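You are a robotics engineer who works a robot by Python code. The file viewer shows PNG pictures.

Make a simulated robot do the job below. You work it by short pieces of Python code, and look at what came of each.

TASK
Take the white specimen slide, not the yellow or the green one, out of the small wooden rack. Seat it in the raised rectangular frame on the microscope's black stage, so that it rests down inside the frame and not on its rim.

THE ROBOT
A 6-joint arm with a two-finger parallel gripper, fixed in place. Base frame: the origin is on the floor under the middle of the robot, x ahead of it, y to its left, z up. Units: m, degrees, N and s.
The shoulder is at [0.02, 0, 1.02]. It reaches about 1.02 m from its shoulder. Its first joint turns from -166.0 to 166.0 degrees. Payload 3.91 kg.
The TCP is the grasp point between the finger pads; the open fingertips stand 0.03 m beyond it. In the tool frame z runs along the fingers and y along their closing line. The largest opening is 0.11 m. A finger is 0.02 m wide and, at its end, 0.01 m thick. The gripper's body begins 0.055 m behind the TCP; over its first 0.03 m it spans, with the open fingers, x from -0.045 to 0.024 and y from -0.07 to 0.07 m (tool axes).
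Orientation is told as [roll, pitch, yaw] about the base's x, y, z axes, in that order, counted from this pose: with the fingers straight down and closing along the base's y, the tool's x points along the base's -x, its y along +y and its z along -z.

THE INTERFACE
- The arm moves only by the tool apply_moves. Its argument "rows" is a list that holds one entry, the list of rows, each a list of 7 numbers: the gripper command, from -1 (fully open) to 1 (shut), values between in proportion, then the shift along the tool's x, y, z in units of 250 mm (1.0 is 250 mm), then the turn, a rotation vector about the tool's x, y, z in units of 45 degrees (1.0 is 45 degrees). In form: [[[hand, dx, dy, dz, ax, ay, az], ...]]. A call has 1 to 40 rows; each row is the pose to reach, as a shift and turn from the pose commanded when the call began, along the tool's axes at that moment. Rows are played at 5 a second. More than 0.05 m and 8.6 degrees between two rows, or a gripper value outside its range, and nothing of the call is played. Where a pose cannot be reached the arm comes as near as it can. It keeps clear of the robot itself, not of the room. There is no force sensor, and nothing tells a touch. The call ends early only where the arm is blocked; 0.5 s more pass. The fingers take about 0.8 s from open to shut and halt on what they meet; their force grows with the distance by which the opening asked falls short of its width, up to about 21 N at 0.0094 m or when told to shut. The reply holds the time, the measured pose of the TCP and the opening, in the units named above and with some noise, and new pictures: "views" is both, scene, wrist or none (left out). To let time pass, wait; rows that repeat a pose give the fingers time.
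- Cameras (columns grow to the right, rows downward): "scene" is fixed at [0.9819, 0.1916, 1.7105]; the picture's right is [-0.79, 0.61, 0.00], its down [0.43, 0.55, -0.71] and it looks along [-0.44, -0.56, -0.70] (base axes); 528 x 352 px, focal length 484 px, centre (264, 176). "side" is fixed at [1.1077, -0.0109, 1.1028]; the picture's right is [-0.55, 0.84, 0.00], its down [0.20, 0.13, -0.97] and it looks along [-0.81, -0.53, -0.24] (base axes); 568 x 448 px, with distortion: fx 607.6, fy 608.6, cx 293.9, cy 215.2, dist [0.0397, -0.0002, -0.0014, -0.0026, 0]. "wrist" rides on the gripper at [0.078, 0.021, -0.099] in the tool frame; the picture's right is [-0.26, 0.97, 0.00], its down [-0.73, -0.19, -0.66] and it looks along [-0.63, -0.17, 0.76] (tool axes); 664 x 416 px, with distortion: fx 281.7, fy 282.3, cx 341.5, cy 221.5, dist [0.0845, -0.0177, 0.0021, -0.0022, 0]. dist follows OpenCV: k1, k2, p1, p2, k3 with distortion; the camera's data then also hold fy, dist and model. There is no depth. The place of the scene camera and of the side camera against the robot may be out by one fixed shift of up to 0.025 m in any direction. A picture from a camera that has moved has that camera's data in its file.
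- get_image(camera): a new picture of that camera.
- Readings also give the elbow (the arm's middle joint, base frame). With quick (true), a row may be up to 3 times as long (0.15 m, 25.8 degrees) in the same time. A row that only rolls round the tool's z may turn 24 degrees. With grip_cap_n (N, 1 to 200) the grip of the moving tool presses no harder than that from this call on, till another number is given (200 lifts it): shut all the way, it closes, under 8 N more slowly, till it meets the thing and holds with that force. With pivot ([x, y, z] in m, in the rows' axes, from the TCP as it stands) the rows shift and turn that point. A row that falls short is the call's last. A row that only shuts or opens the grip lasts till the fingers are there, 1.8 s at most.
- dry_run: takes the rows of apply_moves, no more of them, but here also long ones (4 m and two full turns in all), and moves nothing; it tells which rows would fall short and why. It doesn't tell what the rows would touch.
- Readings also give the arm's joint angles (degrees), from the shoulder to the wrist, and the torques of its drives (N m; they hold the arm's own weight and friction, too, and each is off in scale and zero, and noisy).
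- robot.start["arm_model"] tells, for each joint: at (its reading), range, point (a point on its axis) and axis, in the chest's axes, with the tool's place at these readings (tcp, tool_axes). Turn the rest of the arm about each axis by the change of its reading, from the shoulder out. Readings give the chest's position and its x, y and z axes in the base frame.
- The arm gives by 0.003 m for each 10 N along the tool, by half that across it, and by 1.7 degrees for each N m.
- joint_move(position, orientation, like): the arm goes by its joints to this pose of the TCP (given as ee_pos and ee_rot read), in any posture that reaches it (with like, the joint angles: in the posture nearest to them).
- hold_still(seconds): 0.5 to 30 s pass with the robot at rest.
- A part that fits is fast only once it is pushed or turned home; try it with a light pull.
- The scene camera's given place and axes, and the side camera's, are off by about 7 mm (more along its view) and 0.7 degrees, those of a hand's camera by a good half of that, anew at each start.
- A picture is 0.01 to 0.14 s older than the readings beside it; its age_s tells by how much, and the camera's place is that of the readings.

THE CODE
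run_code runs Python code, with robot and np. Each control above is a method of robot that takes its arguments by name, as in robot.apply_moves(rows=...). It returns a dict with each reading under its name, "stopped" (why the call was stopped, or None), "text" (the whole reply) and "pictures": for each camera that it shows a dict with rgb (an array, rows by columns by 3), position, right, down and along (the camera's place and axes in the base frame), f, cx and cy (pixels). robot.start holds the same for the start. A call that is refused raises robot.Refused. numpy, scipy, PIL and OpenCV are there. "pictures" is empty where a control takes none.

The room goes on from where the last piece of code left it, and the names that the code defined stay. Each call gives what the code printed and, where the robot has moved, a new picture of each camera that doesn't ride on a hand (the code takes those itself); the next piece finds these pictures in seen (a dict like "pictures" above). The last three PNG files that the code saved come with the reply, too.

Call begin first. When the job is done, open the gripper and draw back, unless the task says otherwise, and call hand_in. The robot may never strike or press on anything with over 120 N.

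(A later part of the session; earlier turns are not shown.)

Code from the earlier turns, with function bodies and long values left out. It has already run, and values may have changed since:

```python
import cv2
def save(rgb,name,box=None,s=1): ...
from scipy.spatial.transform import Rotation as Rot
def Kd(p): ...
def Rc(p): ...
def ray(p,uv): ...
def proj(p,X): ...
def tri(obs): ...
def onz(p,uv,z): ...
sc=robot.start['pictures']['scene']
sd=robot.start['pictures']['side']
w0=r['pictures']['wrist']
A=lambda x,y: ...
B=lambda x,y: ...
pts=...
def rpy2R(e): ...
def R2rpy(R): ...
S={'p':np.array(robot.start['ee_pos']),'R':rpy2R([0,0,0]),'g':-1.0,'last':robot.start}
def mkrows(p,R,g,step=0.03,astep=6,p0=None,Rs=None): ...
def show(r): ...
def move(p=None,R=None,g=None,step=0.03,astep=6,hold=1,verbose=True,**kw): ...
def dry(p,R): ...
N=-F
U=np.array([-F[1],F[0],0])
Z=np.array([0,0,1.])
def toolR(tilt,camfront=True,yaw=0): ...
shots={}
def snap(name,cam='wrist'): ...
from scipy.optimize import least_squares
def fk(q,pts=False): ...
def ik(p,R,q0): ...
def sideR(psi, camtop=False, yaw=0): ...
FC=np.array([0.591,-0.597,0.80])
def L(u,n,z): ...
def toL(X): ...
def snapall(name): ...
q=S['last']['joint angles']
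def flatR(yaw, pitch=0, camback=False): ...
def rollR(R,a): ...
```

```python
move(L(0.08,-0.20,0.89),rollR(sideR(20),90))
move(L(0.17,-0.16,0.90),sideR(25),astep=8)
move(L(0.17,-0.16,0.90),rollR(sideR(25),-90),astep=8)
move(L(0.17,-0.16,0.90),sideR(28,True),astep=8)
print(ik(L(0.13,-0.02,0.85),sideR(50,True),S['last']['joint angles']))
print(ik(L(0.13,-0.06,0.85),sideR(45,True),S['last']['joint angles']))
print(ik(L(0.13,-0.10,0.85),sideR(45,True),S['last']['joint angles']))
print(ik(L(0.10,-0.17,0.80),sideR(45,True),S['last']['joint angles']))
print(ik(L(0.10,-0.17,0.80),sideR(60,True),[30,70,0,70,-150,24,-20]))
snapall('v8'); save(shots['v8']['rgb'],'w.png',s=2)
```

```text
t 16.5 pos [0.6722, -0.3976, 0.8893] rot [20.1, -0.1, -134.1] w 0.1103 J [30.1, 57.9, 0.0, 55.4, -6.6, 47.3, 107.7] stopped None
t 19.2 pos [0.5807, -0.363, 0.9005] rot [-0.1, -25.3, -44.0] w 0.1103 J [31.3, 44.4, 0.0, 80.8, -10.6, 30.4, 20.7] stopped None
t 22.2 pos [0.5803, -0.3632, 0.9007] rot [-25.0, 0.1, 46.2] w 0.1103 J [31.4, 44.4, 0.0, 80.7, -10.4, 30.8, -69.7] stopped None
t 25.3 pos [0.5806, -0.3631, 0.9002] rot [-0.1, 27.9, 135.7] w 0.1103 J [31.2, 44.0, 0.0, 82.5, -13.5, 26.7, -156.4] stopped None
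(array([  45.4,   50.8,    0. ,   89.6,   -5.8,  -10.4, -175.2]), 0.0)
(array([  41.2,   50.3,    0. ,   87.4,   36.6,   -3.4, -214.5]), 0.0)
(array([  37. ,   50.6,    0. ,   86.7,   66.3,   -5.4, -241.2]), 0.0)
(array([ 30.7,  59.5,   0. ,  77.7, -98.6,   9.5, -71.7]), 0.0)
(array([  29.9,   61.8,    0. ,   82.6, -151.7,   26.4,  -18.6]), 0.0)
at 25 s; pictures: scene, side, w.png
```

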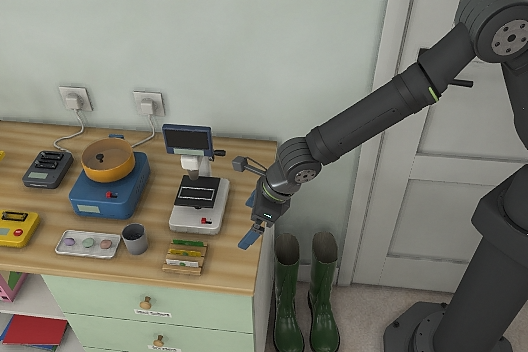

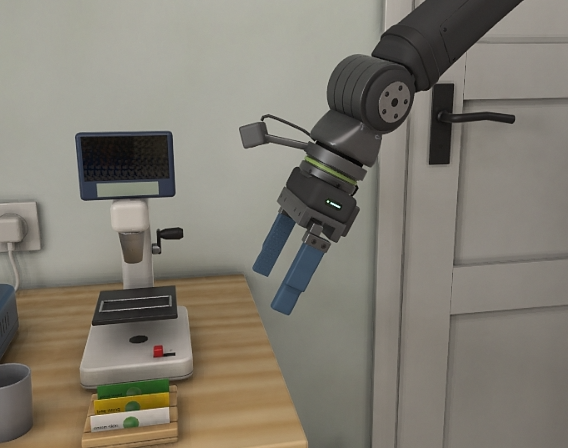

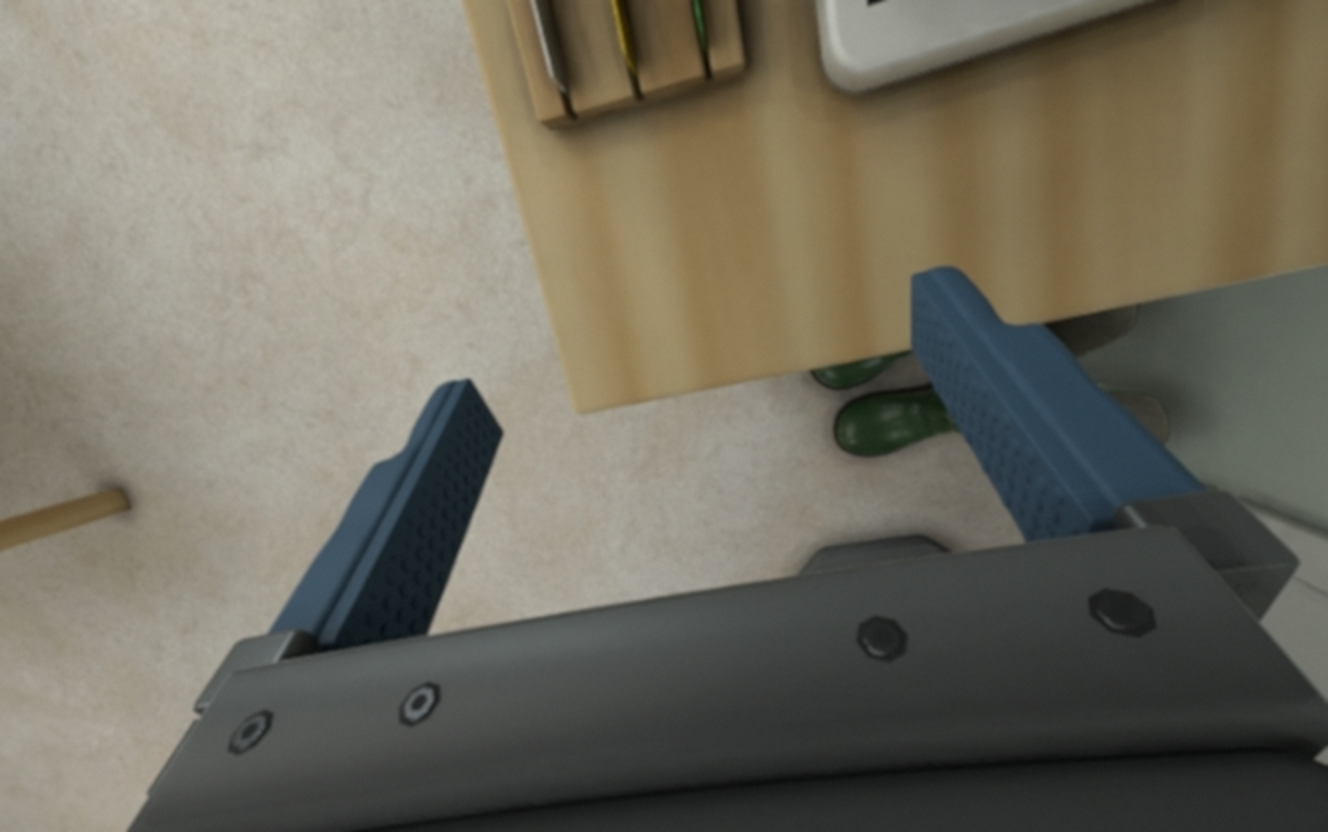

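```python
move(L(0.05,-0.15,0.83),sideR(30,True),hold=2); snapall('v9')
move(L(0.09,-0.17,0.82),sideR(45,True),astep=1.5,hold=1)
move(L(0.08,-0.17,0.80),sideR(60,True),astep=1.5,hold=2); snapall('v10')
print(ik(L(0.10,-0.10,0.83),sideR(55,True),S['last']['joint angles']))
print(ik(L(0.10,-0.03,0.83),sideR(60,True,-10),S['last']['joint angles']))
print(ik(L(0.10,-0.03,0.83),sideR(60,True,-15),S['last']['joint angles']))
for k in('v9','v10'): save(shots[k]['rgb'],k+'.png',s=2)
```

```text
t 26.9 pos [0.658, -0.4547, 0.8305] rot [-0.2, 29.9, 135.9] w 0.1103 J [34.2, 62.2, 0.0, 59.3, -9.7, 29.4, -162.9] stopped None
t 29.5 pos [0.6444, -0.4124, 0.8207] rot [-0.2, 45.2, 135.8] w 0.1103 J [30.9, 58.3, 0.0, 76.1, -82.5, 9.2, -88.2] stopped None
t 32.0 pos [0.652, -0.4176, 0.801] rot [-0.2, 60.2, 135.9] w 0.1103 J [30.4, 63.2, 0.0, 78.8, -150.5, 24.2, -20.4] stopped None
(array([  37.1,   56.4,    0. ,   84.6, -160.1,   16.8,  -15.1]), 0.0)
(array([  41.1,   57.4,    0. ,   86.2, -153.1,   25.3,  -18.1]), 0.0)
(array([  39.5,   57.7,    0. ,   85.3, -140.6,   27. ,  -26.2]), 0.0)
at 32 s; pictures: scene, side, v9.png, v10.png
```

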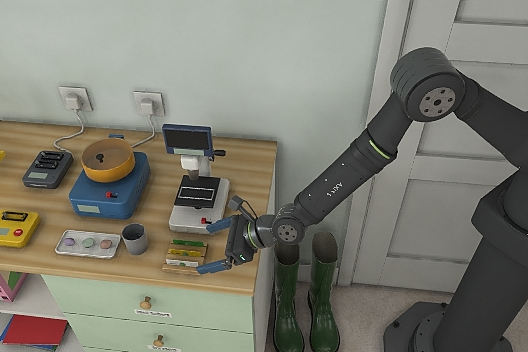

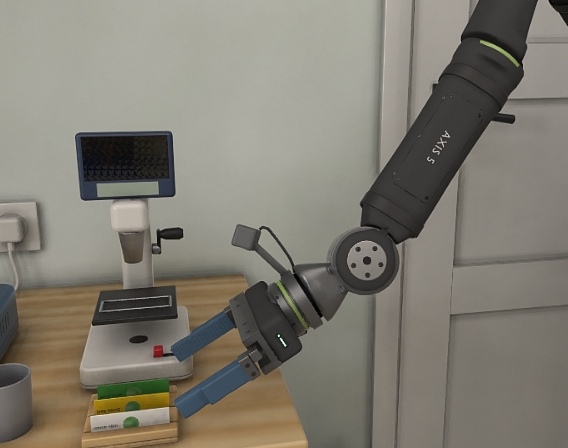

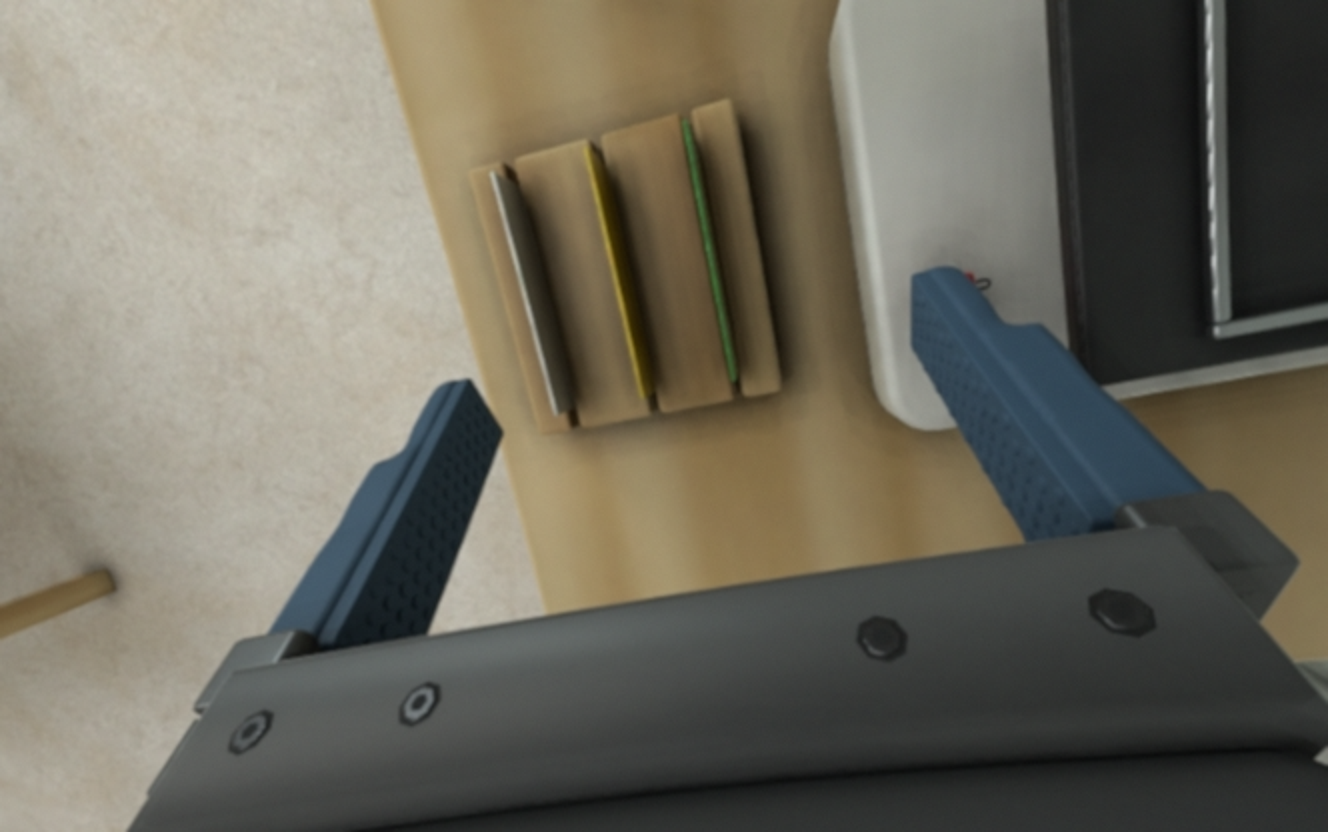

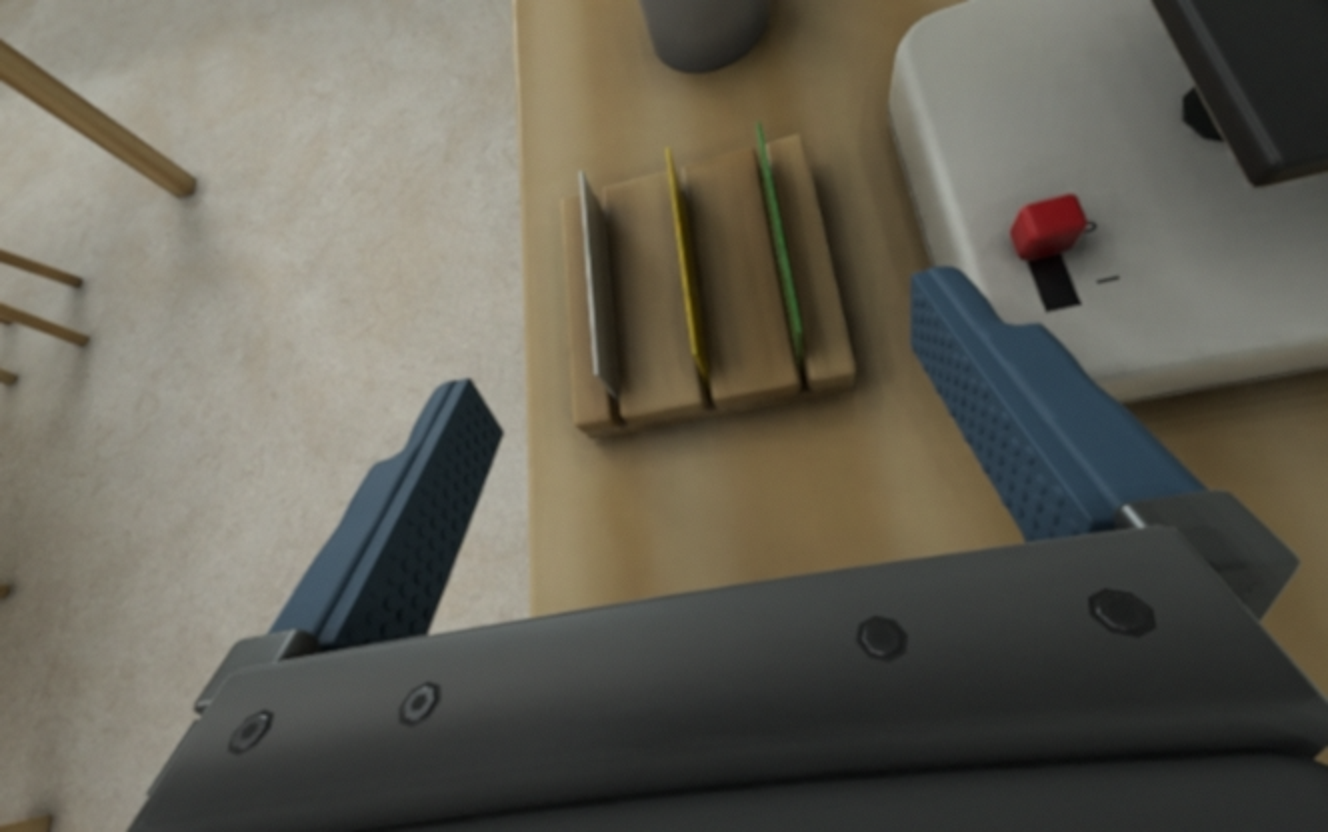

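```python
obs={
'v1':dict(wTL=(783,408),yTL=(722,418),gTL=(663,430),fBR=(254,437),fFR=(347,420)),
'v2':dict(wTL=(686,515),wTR=(626,384),yTL=(613,528),yTR=(529,398),gTL=(542,537)),
'v3':dict(wTL=(908,428),wTR=(929,266),yTL=(828,440),gTL=(753,456),fBR=(241,511),fBL=(517,610)),
'v4':dict(wTL=(1123,394),wTR=(1209,267),yTR=(1114,291),gTR=(1025,310),fBR=(697,468),fFR=(789,452),fFL=(803,542),fBL=(733,552)),
'v5':dict(wTL=(985,113),yTL=(921,208),yTR=(736,144),gTL=(871,285),gTR=(697,240),fFR=(617,535),fFL=(801,540),fBR=(593,587)),
'v6':dict(wTL=(867,116),wTR=(614,209),yTL=(869,223),yTR=(645,305),gTL=(868,311),gTR=(669,381)),
'v7':dict(wTL=(862,325),wTR=(616,432),yTL=(866,407),yTR=(646,506),gTL=(866,474),gTR=(671,562)),
'v9':dict(wTL=(493,173),wTR=(556,414),yTL=(589,146),yTR=(643,398),gTL=(686,121),gTR=(732,380),fFR=(1217,331)),
'v10':dict(wTL=(582,173),wTR=(597,374),yTL=(669,149),yTR=(697,357),gTL=(760,125),gTR=(797,333))}
# nominal mount
for k in obs:
    p=shots[k]; print(k,p['cR'].T@(p['position']-p['cp']),p['ee_R'].T@(p['position']-p['ee_pos']),Rot.from_matrix(p['cR'].T@Rc(p)).as_rotvec(degrees=True),Rot.from_matrix(p['ee_R'].T@Rc(p)).as_rotvec(degrees=True))
Mt=np.mean([shots[k]['cR'].T@(shots[k]['position']-shots[k]['cp']) for k in obs],0)
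MR=Rot.from_matrix([shots[k]['cR'].T@Rc(shots[k]) for k in obs]).mean().as_matrix()
def cam_from(p,pos,R):
    q=dict(p); q['position']=pos; q['right'],q['down'],q['along']=R.T; return q
def wcam(p,x,src='cmd'):
    if src=='cmd': pos=p['cp']+p['cR']@Mt; R=p['cR']@MR
    else: pos=p['position']; R=Rc(p)
    return cam_from(p,pos+R@x[:3],R@Rot.from_rotvec(x[3:6]).as_matrix())
names=sorted({n for o in obs.values() for n in o})
h=lambda uv:np.array(uv)/2-.5
X0=np.array([tri([(shots[k],h(obs[k][n])) for k in obs if n in obs[k]])[0] for n in names])
def res(x,src):
    X=dict(zip(names,x[6:].reshape(-1,3)));r=[]
    for k,o in obs.items():
        c=wcam(shots[k],x,src); r.append((proj(c,[X[n] for n in o])-[h(v) for v in o.values()]).ravel())
    return np.concatenate(r+[x[:3]/0.004*0.5,x[3:6]/0.007*0.5])
for src in('cmd','meas'):
    s=least_squares(res,np.r_[np.zeros(6),X0.ravel()],args=(src,),loss='soft_l1',x_scale=0.001)
    print(src,s.x[:3],np.degrees(s.x[3:6]),np.sqrt(np.mean(s.fun**2)))
    for n,X in zip(names,s.x[6:].reshape(-1,3)): print(' ',n,toL(X))
    c=cam_from(w0,Mt+MR@s.x[:3],MR@Rot.from_rotvec(s.x[3:6]).as_matrix())
    for uv,y in(((469,380),-.055),((503,432),-.055),((912,277),.055),((911,345),.055)):
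        o,v=ray(c,h(uv)); print('  tip',o+v*(y-o[1])/v[1], o+v*(0.03-o[2])/v[2])
for k in('wTL','wTR','fFL','fFR','fBR','fBL'): print(k,toL(tri([(sc,A(*pts[k][0])),(sd,B(*pts[k][1]))])[0]))
```

```text
v1 [ 0.0788  0.02   -0.0976] [ 0.0775  0.0206 -0.0974] [-28.8021 -37.3211  99.7084] [-28.7505 -37.2086  99.8538]
v2 [ 0.0787  0.0206 -0.0981] [ 0.0779  0.02   -0.0982] [-28.7215 -37.1787  99.8321] [-28.8271 -37.0454  99.7866]
v3 [ 0.078   0.0204 -0.0991] [ 0.0793  0.0209 -0.0984] [-28.9515 -37.2456  99.8592] [-28.6867 -37.393   99.8791]
v4 [ 0.0785  0.0203 -0.0975] [ 0.078   0.0206 -0.0981] [-28.7176 -37.3865  99.8819] [-28.6695 -37.26    99.8165]
v5 [ 0.0783  0.0207 -0.0977] [ 0.0779  0.0206 -0.0975] [-28.371  -37.2704  99.7639] [-28.5886 -37.3428  99.9752]
v6 [ 0.0782  0.0205 -0.0968] [ 0.0776  0.0198 -0.0968] [-28.8918 -37.1133 100.0288] [-28.5914 -37.2022  99.7737]
v7 [ 0.0795  0.0206 -0.0982] [ 0.0791  0.0221 -0.098 ] [-28.81   -37.2991  99.871 ] [-28.6402 -37.2716  99.7939]
v9 [ 0.078   0.0226 -0.0993] [ 0.0781  0.0211 -0.0988] [-28.6348 -37.5718 100.0411] [-28.67   -37.3441 100.0351]
v10 [ 0.0778  0.0217 -0.0992] [ 0.0777  0.0228 -0.0978] [-28.4716 -37.3178  99.9346] [-28.7425 -37.3464  99.9041]
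cmd [-0.0002 -0.0027  0.0027] [-0.2995 -0.0061 -0.1014] 0.8880094563776745
  fBL [-0.1075  0.0033  0.7833]
  fBR [ 0.0546 -0.0081  0.8202]
  fFL [-0.0308 -0.0408  0.8202]
  fFR [ 0.0518 -0.0426  0.8189]
  gTL [-0.0303 -0.1379  0.7703]
  gTR [ 0.0448 -0.1399  0.7711]
  wTL [-0.0317 -0.1985  0.7708]
  wTR [ 0.0438 -0.1996  0.7714]
  yTL [-0.0317 -0.168   0.7702]
  yTR [ 0.0446 -0.1695  0.7712]
  tip [ 0.0106 -0.055   0.0278] [ 0.0094 -0.0564  0.03  ]
  tip [-0.0079 -0.055   0.0282] [-0.0092 -0.0561  0.03  ]
  tip [0.0121 0.055  0.0246] [0.0091 0.0565 0.03  ]
  tip [-0.0058  0.055   0.025 ] [-0.0094  0.0564  0.03  ]
meas [-0.002  -0.0026  0.0027] [-0.2625  0.4372 -0.0667] 0.8387285739563918
  fBL [-0.1106  0.0037  0.783 ]
  fBR [ 0.0538 -0.0073  0.8197]
  fFL [-0.0309 -0.0406  0.8191]
  fFR [ 0.0529 -0.0418  0.8192]
  gTL [-0.0301 -0.1381  0.7701]
  gTR [ 0.0452 -0.1399  0.7704]
  wTL [-0.0314 -0.1988  0.7706]
  wTR [ 0.0441 -0.1997  0.7711]
  yTL [-0.0314 -0.1682  0.7698]
  yTR [ 0.0452 -0.1694  0.7704]
  tip [ 0.0113 -0.055   0.0269] [ 0.0095 -0.0569  0.03  ]
  tip [-0.0072 -0.055   0.0274] [-0.009  -0.0566  0.03  ]
  tip [0.0111 0.055  0.0269] [0.0094 0.0559 0.03  ]
  tip [-0.0071  0.055   0.0269] [-0.0092  0.0559  0.03  ]
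wTL [-0.0437 -0.1726  0.7458]
wTR [ 0.036  -0.1759  0.7477]
fFL [-0.0442 -0.0182  0.8003]
fFR [ 0.0444 -0.0177  0.7998]
fBR [0.0437 0.0183 0.8008]
fBL [-0.0436  0.0177  0.801 ]
at 32 s; pictures: none, as the robot has not moved
```

```python
obs['v3']['fFL']=obs['v3'].pop('fBL')
a=sd['rgb'].astype(np.float32).mean(2); b=shots['v8_side']['rgb'].astype(np.float32).mean(2)
for nm,(x0,y0,x1,y1) in dict(stage=(85,280,185,335),screen=(70,125,180,205),rack=(78,375,185,448)).items():
    print(nm,cv2.phaseCorrelate(a[y0:y1,x0:x1].copy(),b[y0:y1,x0:x1].copy()))
move(L(0.13,-0.15,0.87),sideR(60,True,-10))
move(L(0.12,-0.03,0.87),sideR(60,True,-12),hold=2); snapall('v11')
move(L(0.095,-0.05,0.86),sideR(62,True,-14),hold=2); snapall('v12')
for k in('v11','v12'): save(shots[k]['rgb'],k+'.png',s=2)
```

```text
stage ((0.6561105920733112, -0.09497175878812669), 0.9485682002703348)
screen ((0.604222694492293, 0.029233350607817954), 0.9804517965515455)
rack ((-0.051121082123700035, 0.48592989442943235), 0.9986656035906003)
t 33.1 pos [0.6017, -0.4, 0.8708] rot [-0.7, 60.2, 125.4] w 0.1103 J [28.3, 51.9, 0.0, 89.2, -128.7, 28.5, -34.0] stopped None
t 34.6 pos [0.5249, -0.4916, 0.8706] rot [0.0, 59.8, 124.0] w 0.1103 J [40.3, 51.4, 0.0, 90.5, -145.9, 24.7, -23.6] stopped None
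t 35.8 pos [0.5572, -0.4961, 0.8596] rot [-0.2, 62.1, 121.7] w 0.1103 J [37.6, 55.2, 0.0, 85.4, -137.8, 27.5, -28.8] stopped None
at 36 s; pictures: scene, side, v11.png, v12.png
```

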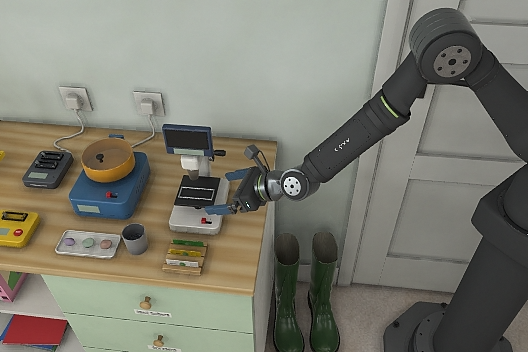

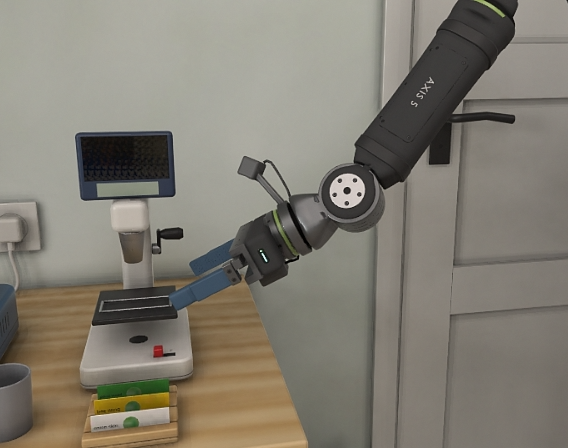

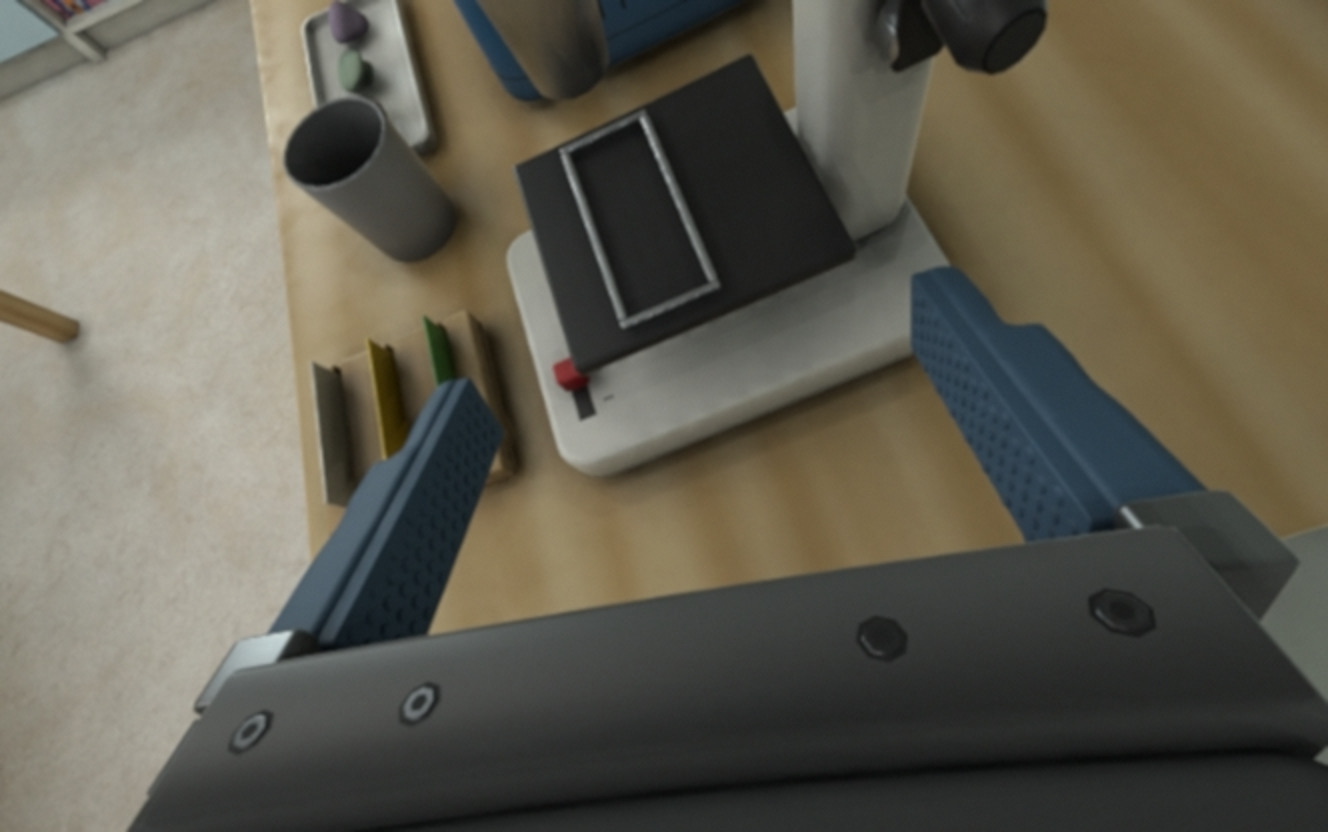

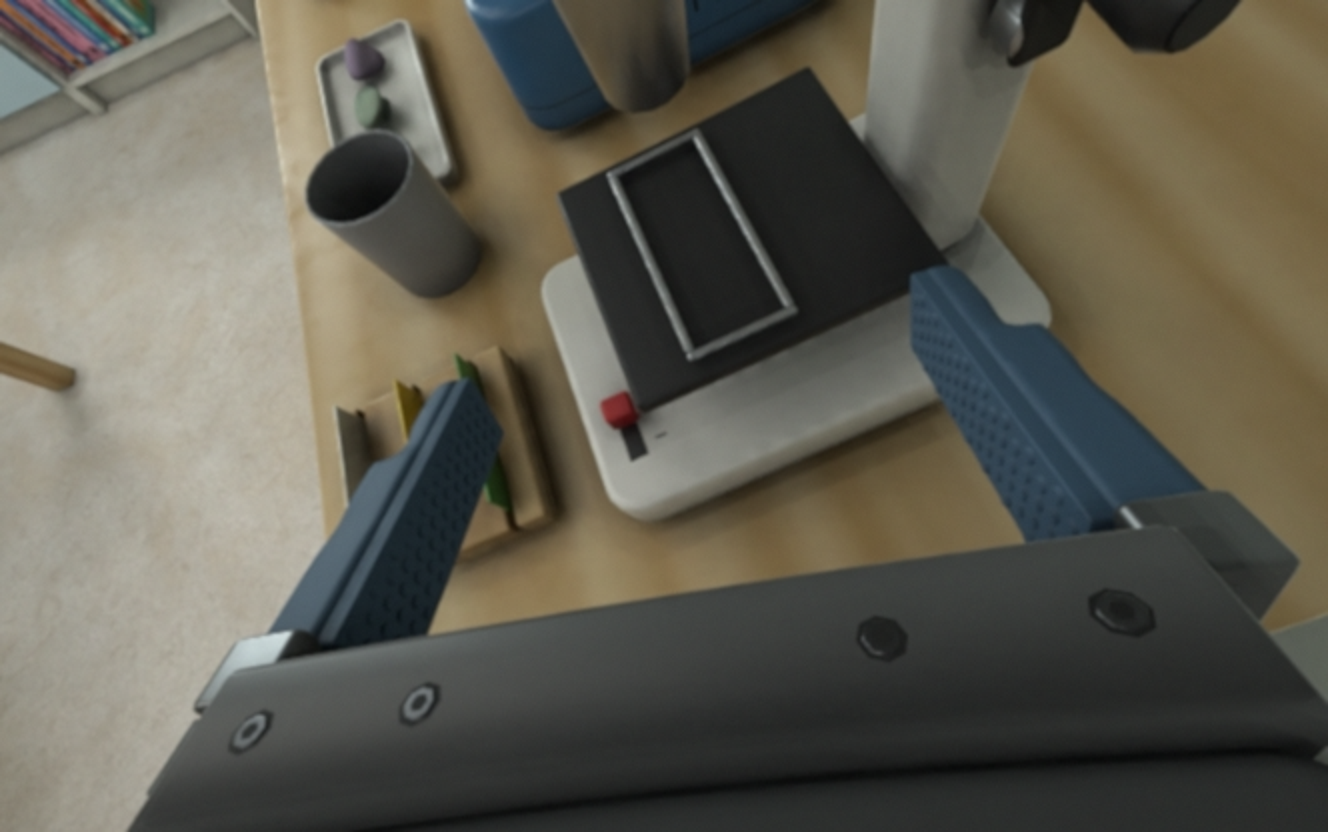

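```python
def shift(a,b,box):
    x0,y0,x1,y1=box
    A_=cv2.GaussianBlur(a['rgb'].astype(np.float32).mean(2),(0,0),0.8)[y0:y1,x0:x1].copy();B_=cv2.GaussianBlur(b['rgb'].astype(np.float32).mean(2),(0,0),0.8)[y0:y1,x0:x1].copy()
    M=np.eye(2,3,dtype=np.float32)
    try:
        cc,M=cv2.findTransformECC(A_,B_,M,cv2.MOTION_TRANSLATION,(3,100,1e-6),None,1)
        return np.round([M[0,2],M[1,2],cc],2)
    except Exception as e: return None
for k in ['v2','v3','v4','v5','v6','v7','v8','v9','v10','v11','v12']:
    print(k,[shift(sd,shots[k+'_side'],b) for b in((85,285,125,330),(68,125,110,205),(0,195,50,260),(78,375,130,448),(145,340,198,385))],shift(sc,shots[k+'_scene'],(158,120,190,160)))
im=np.hstack([shots[k+'_side']['rgb'][220:448,60:260] for k in('v2','v3','v4')]); save(im,'a.png',s=3)
```

```text
v2 [array([ 0.02, -0.03,  1.  ]), array([0.01, 0.01, 1.  ]), array([ 0.07, -0.02,  1.  ]), array([ 0.01, -0.  ,  1.  ]), array([-19.61,   2.77,   0.68])] [0.01 0.01 1.  ]
v3 [array([-0.02,  0.02,  1.  ]), array([0.02, 0.01, 1.  ]), array([-0.02, -0.  ,  1.  ]), array([0.  , 0.02, 1.  ]), array([-17.25,   2.49,   0.65])] [0.02 0.02 1.  ]
v4 [array([ 0.58, -0.06,  1.  ]), array([ 0.66, -0.  ,  1.  ]), array([-0.02, -0.  ,  1.  ]), array([ 0.05, -0.02,  1.  ]), array([ 0.86, -0.19,  0.99])] [ 0.35 -0.01  0.99]
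v5 [array([ 0.61, -0.07,  1.  ]), array([ 0.69, -0.  ,  1.  ]), array([-0.02, -0.03,  1.  ]), array([ 0.04, -0.03,  1.  ]), array([ 0.87, -0.15,  0.99])] [0.37 0.03 0.99]
v6 [array([0.5 , 0.03, 0.77]), array([ 0.66, -0.01,  1.  ]), array([ 0.01, -0.02,  1.  ]), array([ 0.06, -0.03,  1.  ]), array([ 0.89, -0.08,  0.99])] [0.37 0.01 0.99]
v7 [array([0.31, 0.29, 0.72]), array([0.68, 0.02, 1.  ]), array([0.02, 0.01, 1.  ]), array([0.16, 0.08, 0.95]), array([0.8 , 0.19, 0.86])] [0.36 0.   0.99]
v8 [array([ 0.6 , -0.07,  1.  ]), array([ 0.68, -0.03,  1.  ]), array([ 0.  , -0.02,  1.  ]), array([ 0.06, -0.  ,  1.  ]), array([ 0.89, -0.23,  0.99])] [0.33 0.02 0.99]
v9 [array([ 0.62, -0.07,  1.  ]), array([0.66, 0.01, 1.  ]), array([-0.  , -0.01,  1.  ]), array([ 0.03, -0.01,  1.  ]), array([2.11, 0.84, 0.44])] [0.36 0.   0.99]
v10 [array([ 0.61, -0.08,  1.  ]), array([ 0.67, -0.01,  1.  ]), array([ 0.02, -0.  ,  1.  ]), array([ 0.02, -0.  ,  1.  ]), array([-0.49,  0.33,  0.65])] [ 0.33 -0.01  0.99]
v11 [array([ 0.61, -0.07,  1.  ]), array([ 0.66, -0.03,  1.  ]), array([ 0.03, -0.  ,  1.  ]), array([ 0.03, -0.01,  1.  ]), array([ 0.87, -0.19,  0.99])] [ 0.32 -0.02  0.99]
v12 [array([ 0.61, -0.07,  1.  ]), array([ 0.67, -0.02,  1.  ]), array([ 0.03, -0.03,  1.  ]), array([ 0.04, -0.03,  1.  ]), array([ 0.85, -0.2 ,  0.99])] [0.33 0.01 0.99]
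at 36 s; pictures: a.png
```

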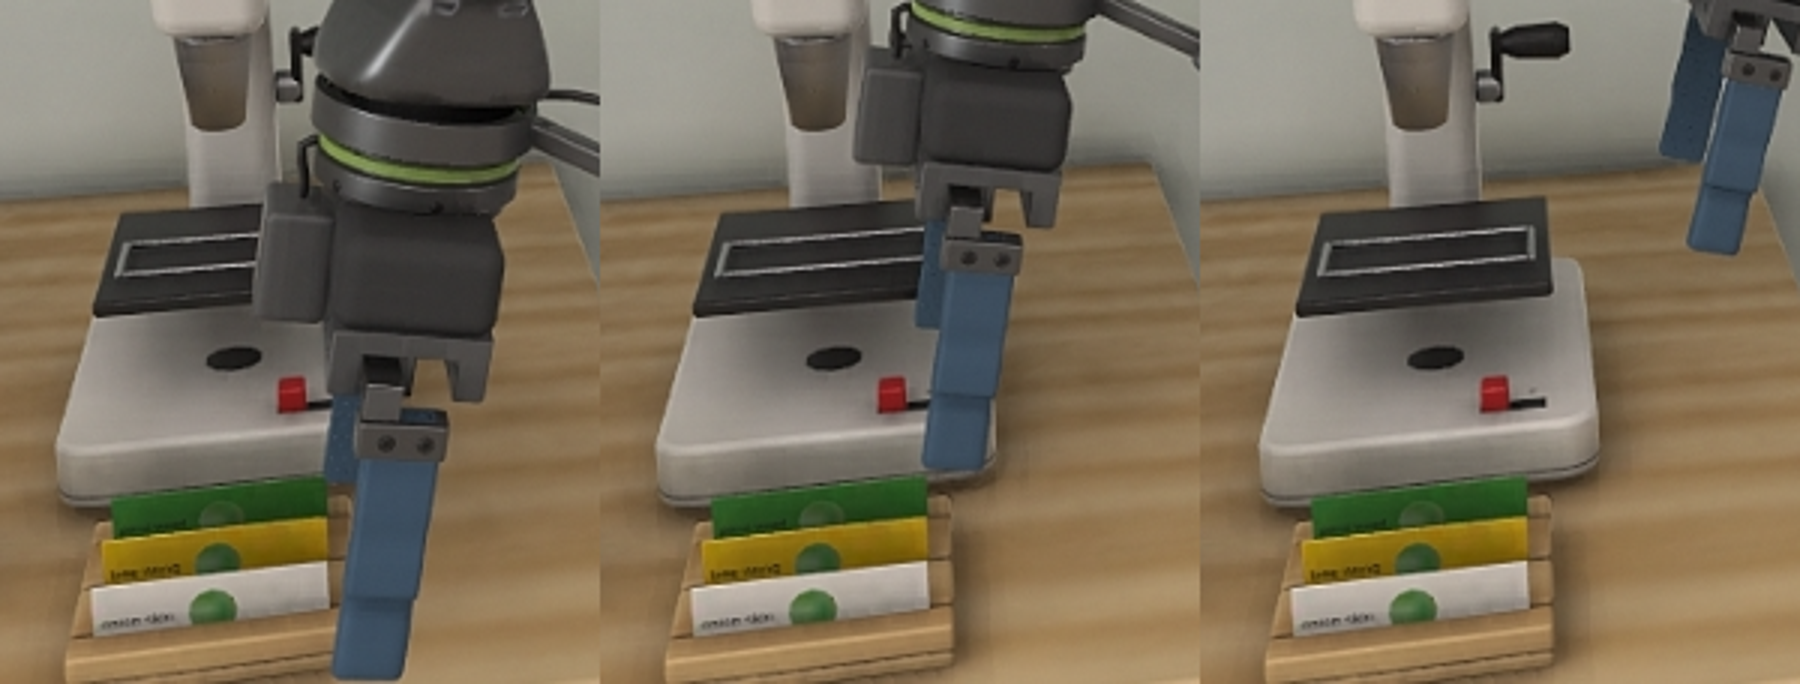

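```python
def crop(k,box,s,gam=0.7):
    x0,y0,x1,y1=box; im=(255*(shots[k]['rgb']/255.)**gam).astype(np.uint8)[y0:y1,x0:x1]
    return cv2.resize(im,None,fx=s,fy=s,interpolation=cv2.INTER_CUBIC)
save(crop('v12',(270,25,480,215),6),'a.png')
save(crop('v11',(250,20,440,195),6),'b.png')
save(np.vstack([crop('v5',(270,230,430,310),8),crop('v4',(275,200,435,290),8)]),'c.png')
```

```text
at 36 s; pictures: a.png, b.png, c.png
```

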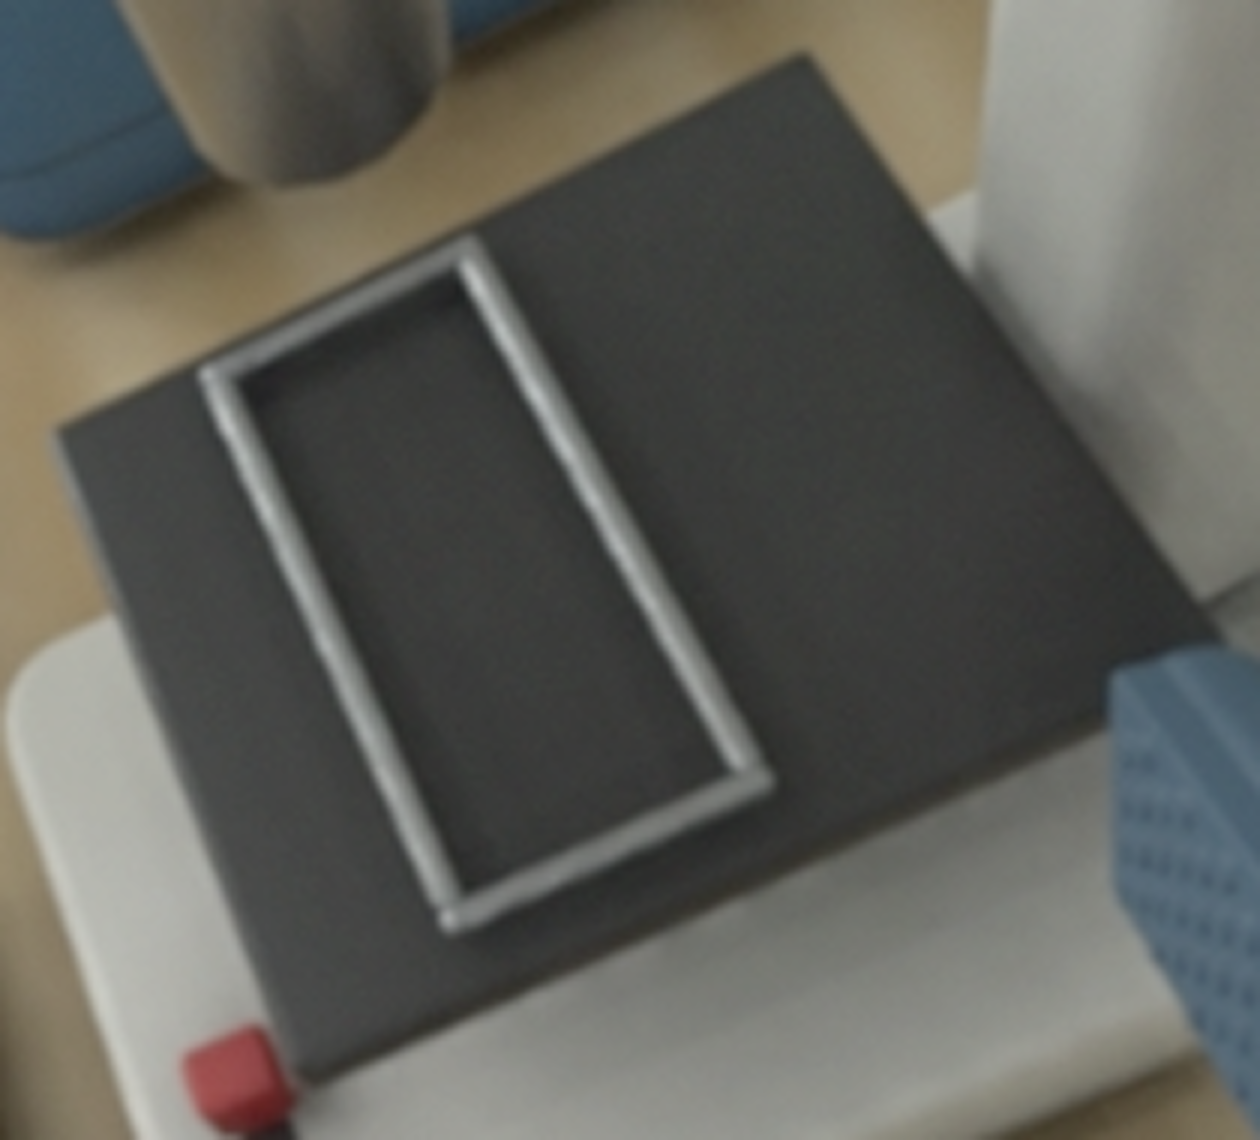

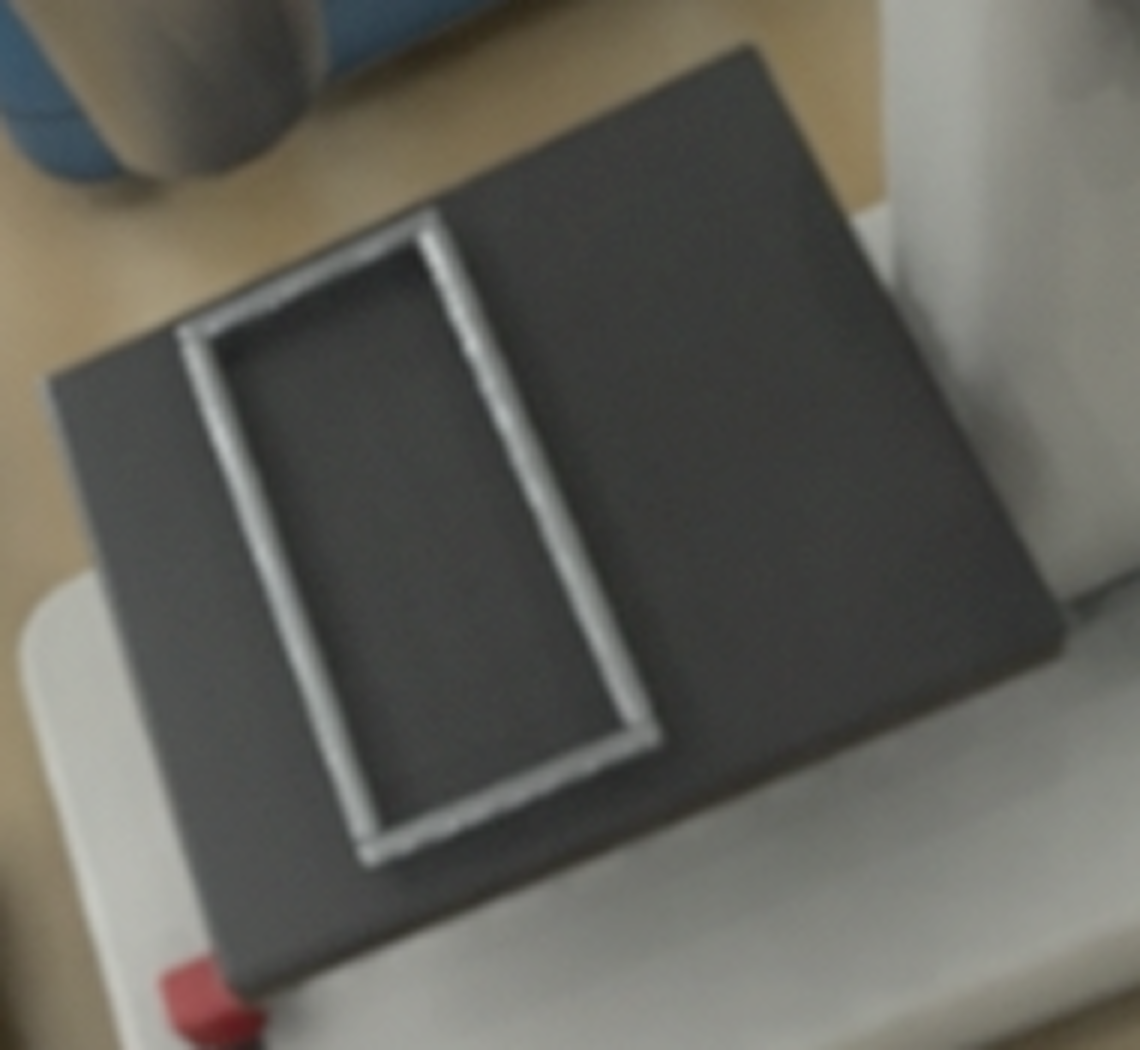

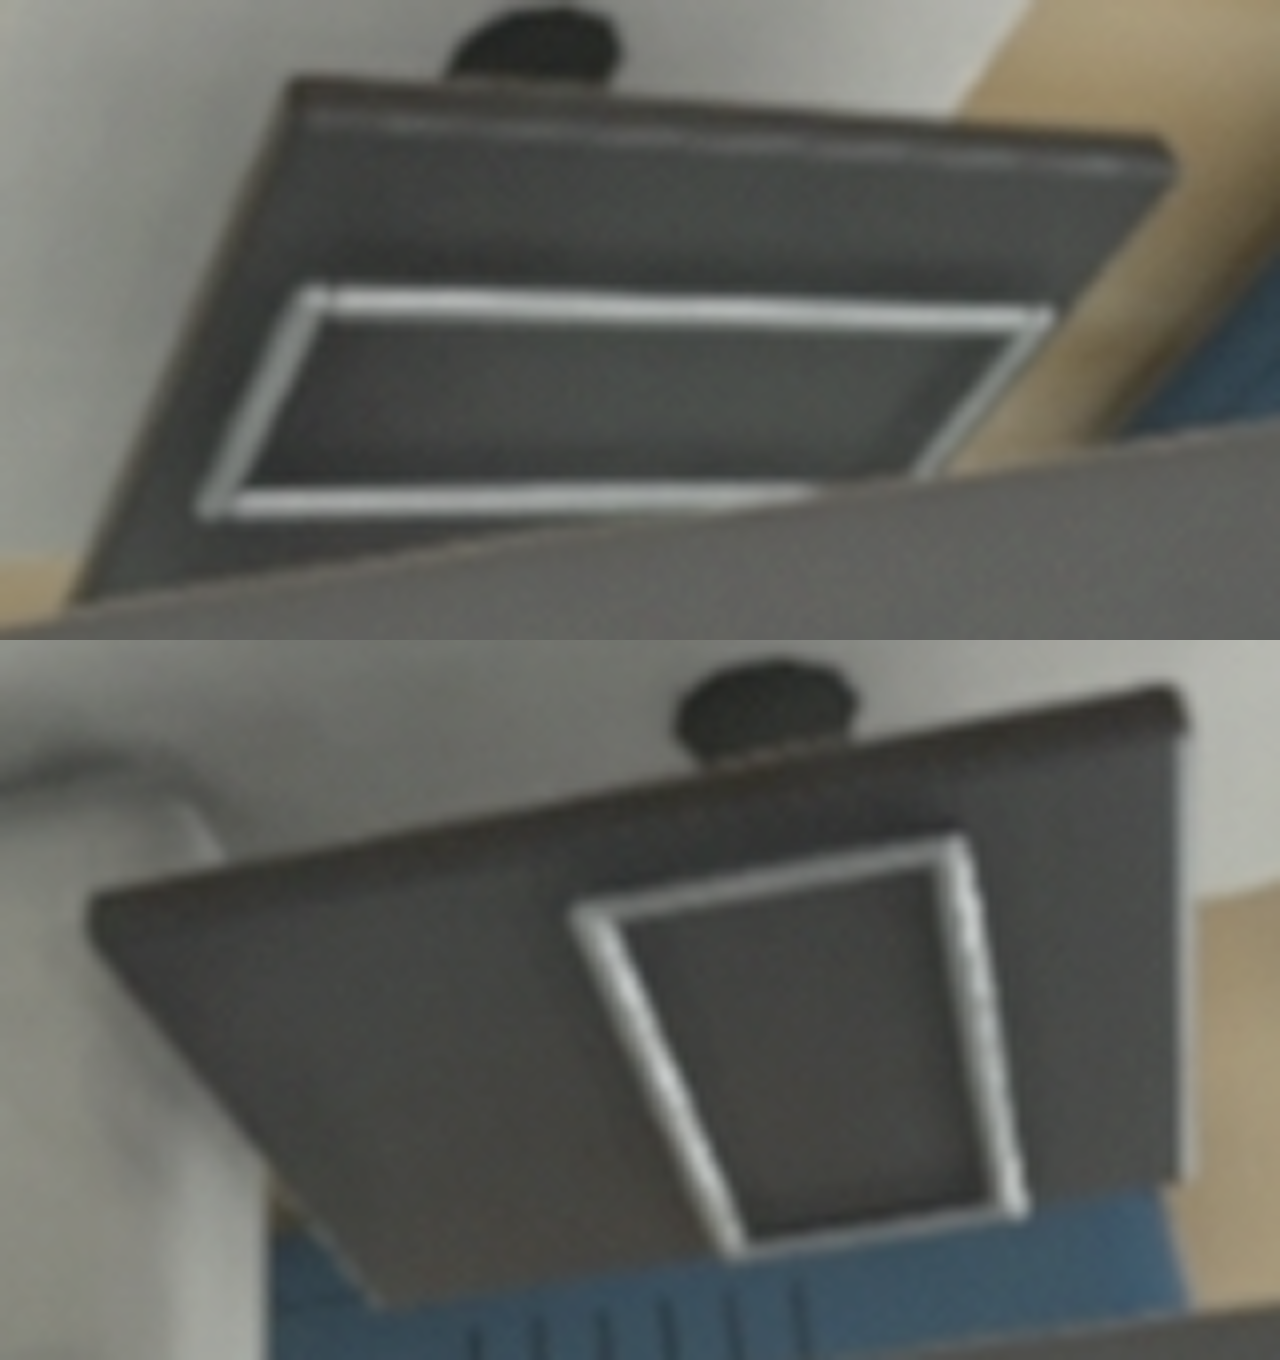

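```python
O={k:{n:h(v) for n,v in o.items() if n[0]!='f'} for k,o in obs.items()}
def addc(k,x0,y0,s,d,oy=0):
    O.setdefault(k,{}).update({n:np.array([x0+v[0]/s-.5,y0+(v[1]-oy)/s-.5]) for n,v in d.items()})
addc('v12',270,25,6,dict(fFL=(218,378),fBL=(465,255),fBR=(755,775),fFR=(455,915),sFL=(55,432),sBL=(806,52)))
addc('v11',250,20,6,dict(fFL=(195,338),fBL=(425,222),fBR=(643,735),fFR=(372,848),sFL=(42,380),sBL=(750,44),sBR=(1066,628),sFR=(228,978)))
addc('v5',270,230,8,dict(fFR=(312,300),fFL=(1040,318),fBR=(215,505),sFR=(285,112),sFL=(1178,170)))
addc('v4',275,200,8,dict(fBR=(592,915),fFR=(952,850),fFL=(1015,1208),fBL=(735,1250),sBR=(88,930),sFR=(1190,735),sFL=(1195,1178),sBL=(378,1308)),640)
addc('v9',0,0,2,dict(fFR=(1220,329)))
addc('v11',0,0,2,dict(wTL=(313,362),wTR=(328,503),yTL=(369,340),gTL=(426,317)))
addc('v12',0,0,2,dict(wTL=(335,407),yTL=(397,381),gTL=(457,355),gTR=(492,503)))
OF={'scene':{},'side':{}}
for n,(a,b) in pts.items():
    m=n[0] not in 'wyg'
    OF['scene'][n]=np.array(A(*a))+[0.35*m,0]; OF['side'][n]=np.array(B(*b))+[0.65*m,0]
OF['side'].update(crank=np.array(B(573,172))+[.65,0]); OF['scene'].update(crank=np.array(A(478,215))+[.35,0])
FX={'scene':sc,'side':sd}
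names=sorted({n for o in list(O.values())+list(OF.values()) for n in o}); vs=list(O)
def basepose(p):
    pos=0.5*(p['cp']+p['cR']@Mt)+0.5*p['position']
    R=Rot.from_matrix([p['cR']@MR,Rc(p)]).mean().as_matrix(); return pos,R
BP={k:basepose(shots[k]) for k in vs}
def wc(p,m,e=np.zeros(6),bp=None):
    pos,R=bp or basepose(p)
    return cam_from(p,pos+R@m[:3]+e[:3],Rot.from_rotvec(e[3:]).as_matrix()@R@Rot.from_rotvec(m[3:]).as_matrix())
def fc(c,x): 
    p=FX[c]; return cam_from(p,p['position']+x[:3],Rc(p)@Rot.from_rotvec(x[3:]).as_matrix())
def unpack(x):
    return x[:6],{'scene':x[6:12],'side':x[12:18]},x[18:21],dict(zip(vs,x[21:21+6*len(vs)].reshape(-1,6))),dict(zip(names,x[21+6*len(vs):].reshape(-1,3)))
def res2(x):
    m,fx,sh,E,X=unpack(x);r=[m[:3]/0.004,m[3:]/0.007,sh/0.02]
    for k,o in O.items():
        c=wc(shots[k],m,E[k],BP[k]); r+= [(proj(c,[X[n] for n in o])-list(o.values())).ravel()/0.5,E[k][:3]/0.0005,E[k][3:]/0.002]
    for k,o in OF.items():
        r+=[(proj(fc(k,fx[k]),[X[n] for n in o])-list(o.values())).ravel()/0.5,(fx[k][:3]-sh)/0.007,fx[k][3:]/0.012]
    return np.concatenate(r)
off=L(0.009,-0.025,0.021)-L(0,0,0)
X0=np.array([tri([(FX[c],OF[c][n]) for c in FX])[0]+off for n in names])
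x0=np.r_[np.zeros(6),off,0,0,0,off,0,0,0,off,np.zeros(6*len(vs)),X0.ravel()]
s=least_squares(res2,x0,loss='soft_l1',x_scale=0.001,max_nfev=40)
m,fx,sh,E,X=unpack(s.x)
print(m[:3],np.degrees(m[3:]),np.sqrt(np.mean(s.fun**2)),fx,sh)
for n in names: print(n,toL(X[n]))
c=cam_from(w0,Mt+MR@m[:3],MR@Rot.from_rotvec(m[3:]).as_matrix()); TC=c
for uv,y in(((469,380),-.055),((503,432),-.055),((912,277),.055),((911,345),.055)):
    o,v=ray(c,h(uv)); print('  tip',o+v*(y-o[1])/v[1], o+v*(0.03-o[2])/v[2])
```

```text
[-0.0014 -0.002   0.0027] [-0.1731  0.3271 -0.22  ] 0.8626749829491331 {'scene': array([ 0.002 ,  0.0049,  0.0035, -0.0036,  0.0013,  0.0022]), 'side': array([-0.0122,  0.0012, -0.0003,  0.0088, -0.0039, -0.0039])} [-0.0044  0.0028  0.0015]
crank [0.0748 0.0632 0.8844]
fBL [-0.032  -0.007   0.8187]
fBR [ 0.0525 -0.0077  0.8197]
fFL [-0.0325 -0.0407  0.8183]
fFR [ 0.052  -0.0416  0.8195]
gTL [-0.0298 -0.1384  0.7709]
gTR [ 0.0453 -0.1401  0.7713]
obj [ 0.0095 -0.0297  0.8745]
red [ 0.0339 -0.0748  0.7811]
sBL [-0.038   0.0404  0.8159]
sBR [0.0604 0.0394 0.8159]
sFL [-0.0396 -0.0625  0.8155]
sFR [ 0.0587 -0.0636  0.816 ]
scrBL [-0.0452 -0.0302  0.9553]
scrBR [ 0.0628 -0.0303  0.9565]
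wTL [-0.031  -0.1987  0.7713]
wTR [ 0.0444 -0.1995  0.772 ]
yTL [-0.0309 -0.1685  0.7709]
yTR [ 0.0451 -0.1695  0.7716]
  tip [ 0.0107 -0.055   0.0267] [ 0.0089 -0.057   0.03  ]
  tip [-0.0078 -0.055   0.0273] [-0.0096 -0.0566  0.03  ]
  tip [0.0111 0.055  0.0262] [0.009  0.0561 0.03  ]
  tip [-0.0069  0.055   0.0262] [-0.0096  0.0561  0.03  ]
at 36 s; pictures: none, as the robot has not moved
```

```python
MC=m.copy(); SIDE=fc('side',fx['side']); SCENE=fc('scene',fx['scene'])
def W(k): return wc(shots[k],MC,E.get(k,np.zeros(6)))
def gw(w): return 1-2*w/0.11
def triW(d,s=2): 
    X,e=tri([(W(k),np.array(v)/s-.5) for k,v in d.items()]); return toL(X),np.round(e,4)
print('slide meets rack',triW({'v7':(599,397),'v6':(600,187),'v4':(1184,243),'v10':(617,397),'v2':(629,339)}))
print('rack top FR',triW({'v7':(555,362),'v6':(560,142),'v10':(577,425),'v9':(540,432),'v3':(964,188)}))
print('rack top BR',triW({'v10':(856,372),'v9':(781,391),'v5':(650,246),'v3':(663,258)}))
print('table corner',triW({'v8':(580,413),'v6':(26,182)}))
move(L(0.13,-0.10,0.87),sideR(60,True,-10))
move(L(0.10,-0.199,0.83),sideR(60,True,-0.6),g=gw(0.05),hold=4); snapall('v13')
move(g=gw(0.02),hold=5); snapall('v14')
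for k in('v13','v14'): save(crop(k,(230,80,460,300),5),k+'.png')
```

```text
slide meets rack (array([ 0.0446, -0.2003,  0.7542]), array([0.0001, 0.0011, 0.0014, 0.0008, 0.0008]))
rack top FR (array([ 0.0513, -0.2148,  0.7522]), array([0.0005, 0.0004, 0.0009, 0.0005, 0.0006]))
rack top BR (array([ 0.0538, -0.1252,  0.7532]), array([0.0012, 0.0006, 0.0007, 0.0015]))
table corner (array([ 0.1805, -0.2393,  0.7363]), array([0.0005, 0.0005]))
t 37.0 pos [0.5669, -0.4358, 0.8706] rot [0.3, 59.8, 126.0] w 0.1103 J [33.2, 51.1, 0.0, 91.0, -136.6, 26.9, -29.4] stopped None
t 38.7 pos [0.6569, -0.3845, 0.8304] rot [0.4, 59.9, 135.6] w 0.0504 J [26.8, 58.9, 0.0, 81.9, -140.4, 24.8, -27.9] stopped None
t 40.5 pos [0.657, -0.3844, 0.8304] rot [0.4, 59.9, 135.6] w 0.0204 J [26.8, 58.9, 0.0, 81.9, -140.3, 24.8, -27.9] stopped None
at 41 s; pictures: scene, side, v13.png, v14.png
```

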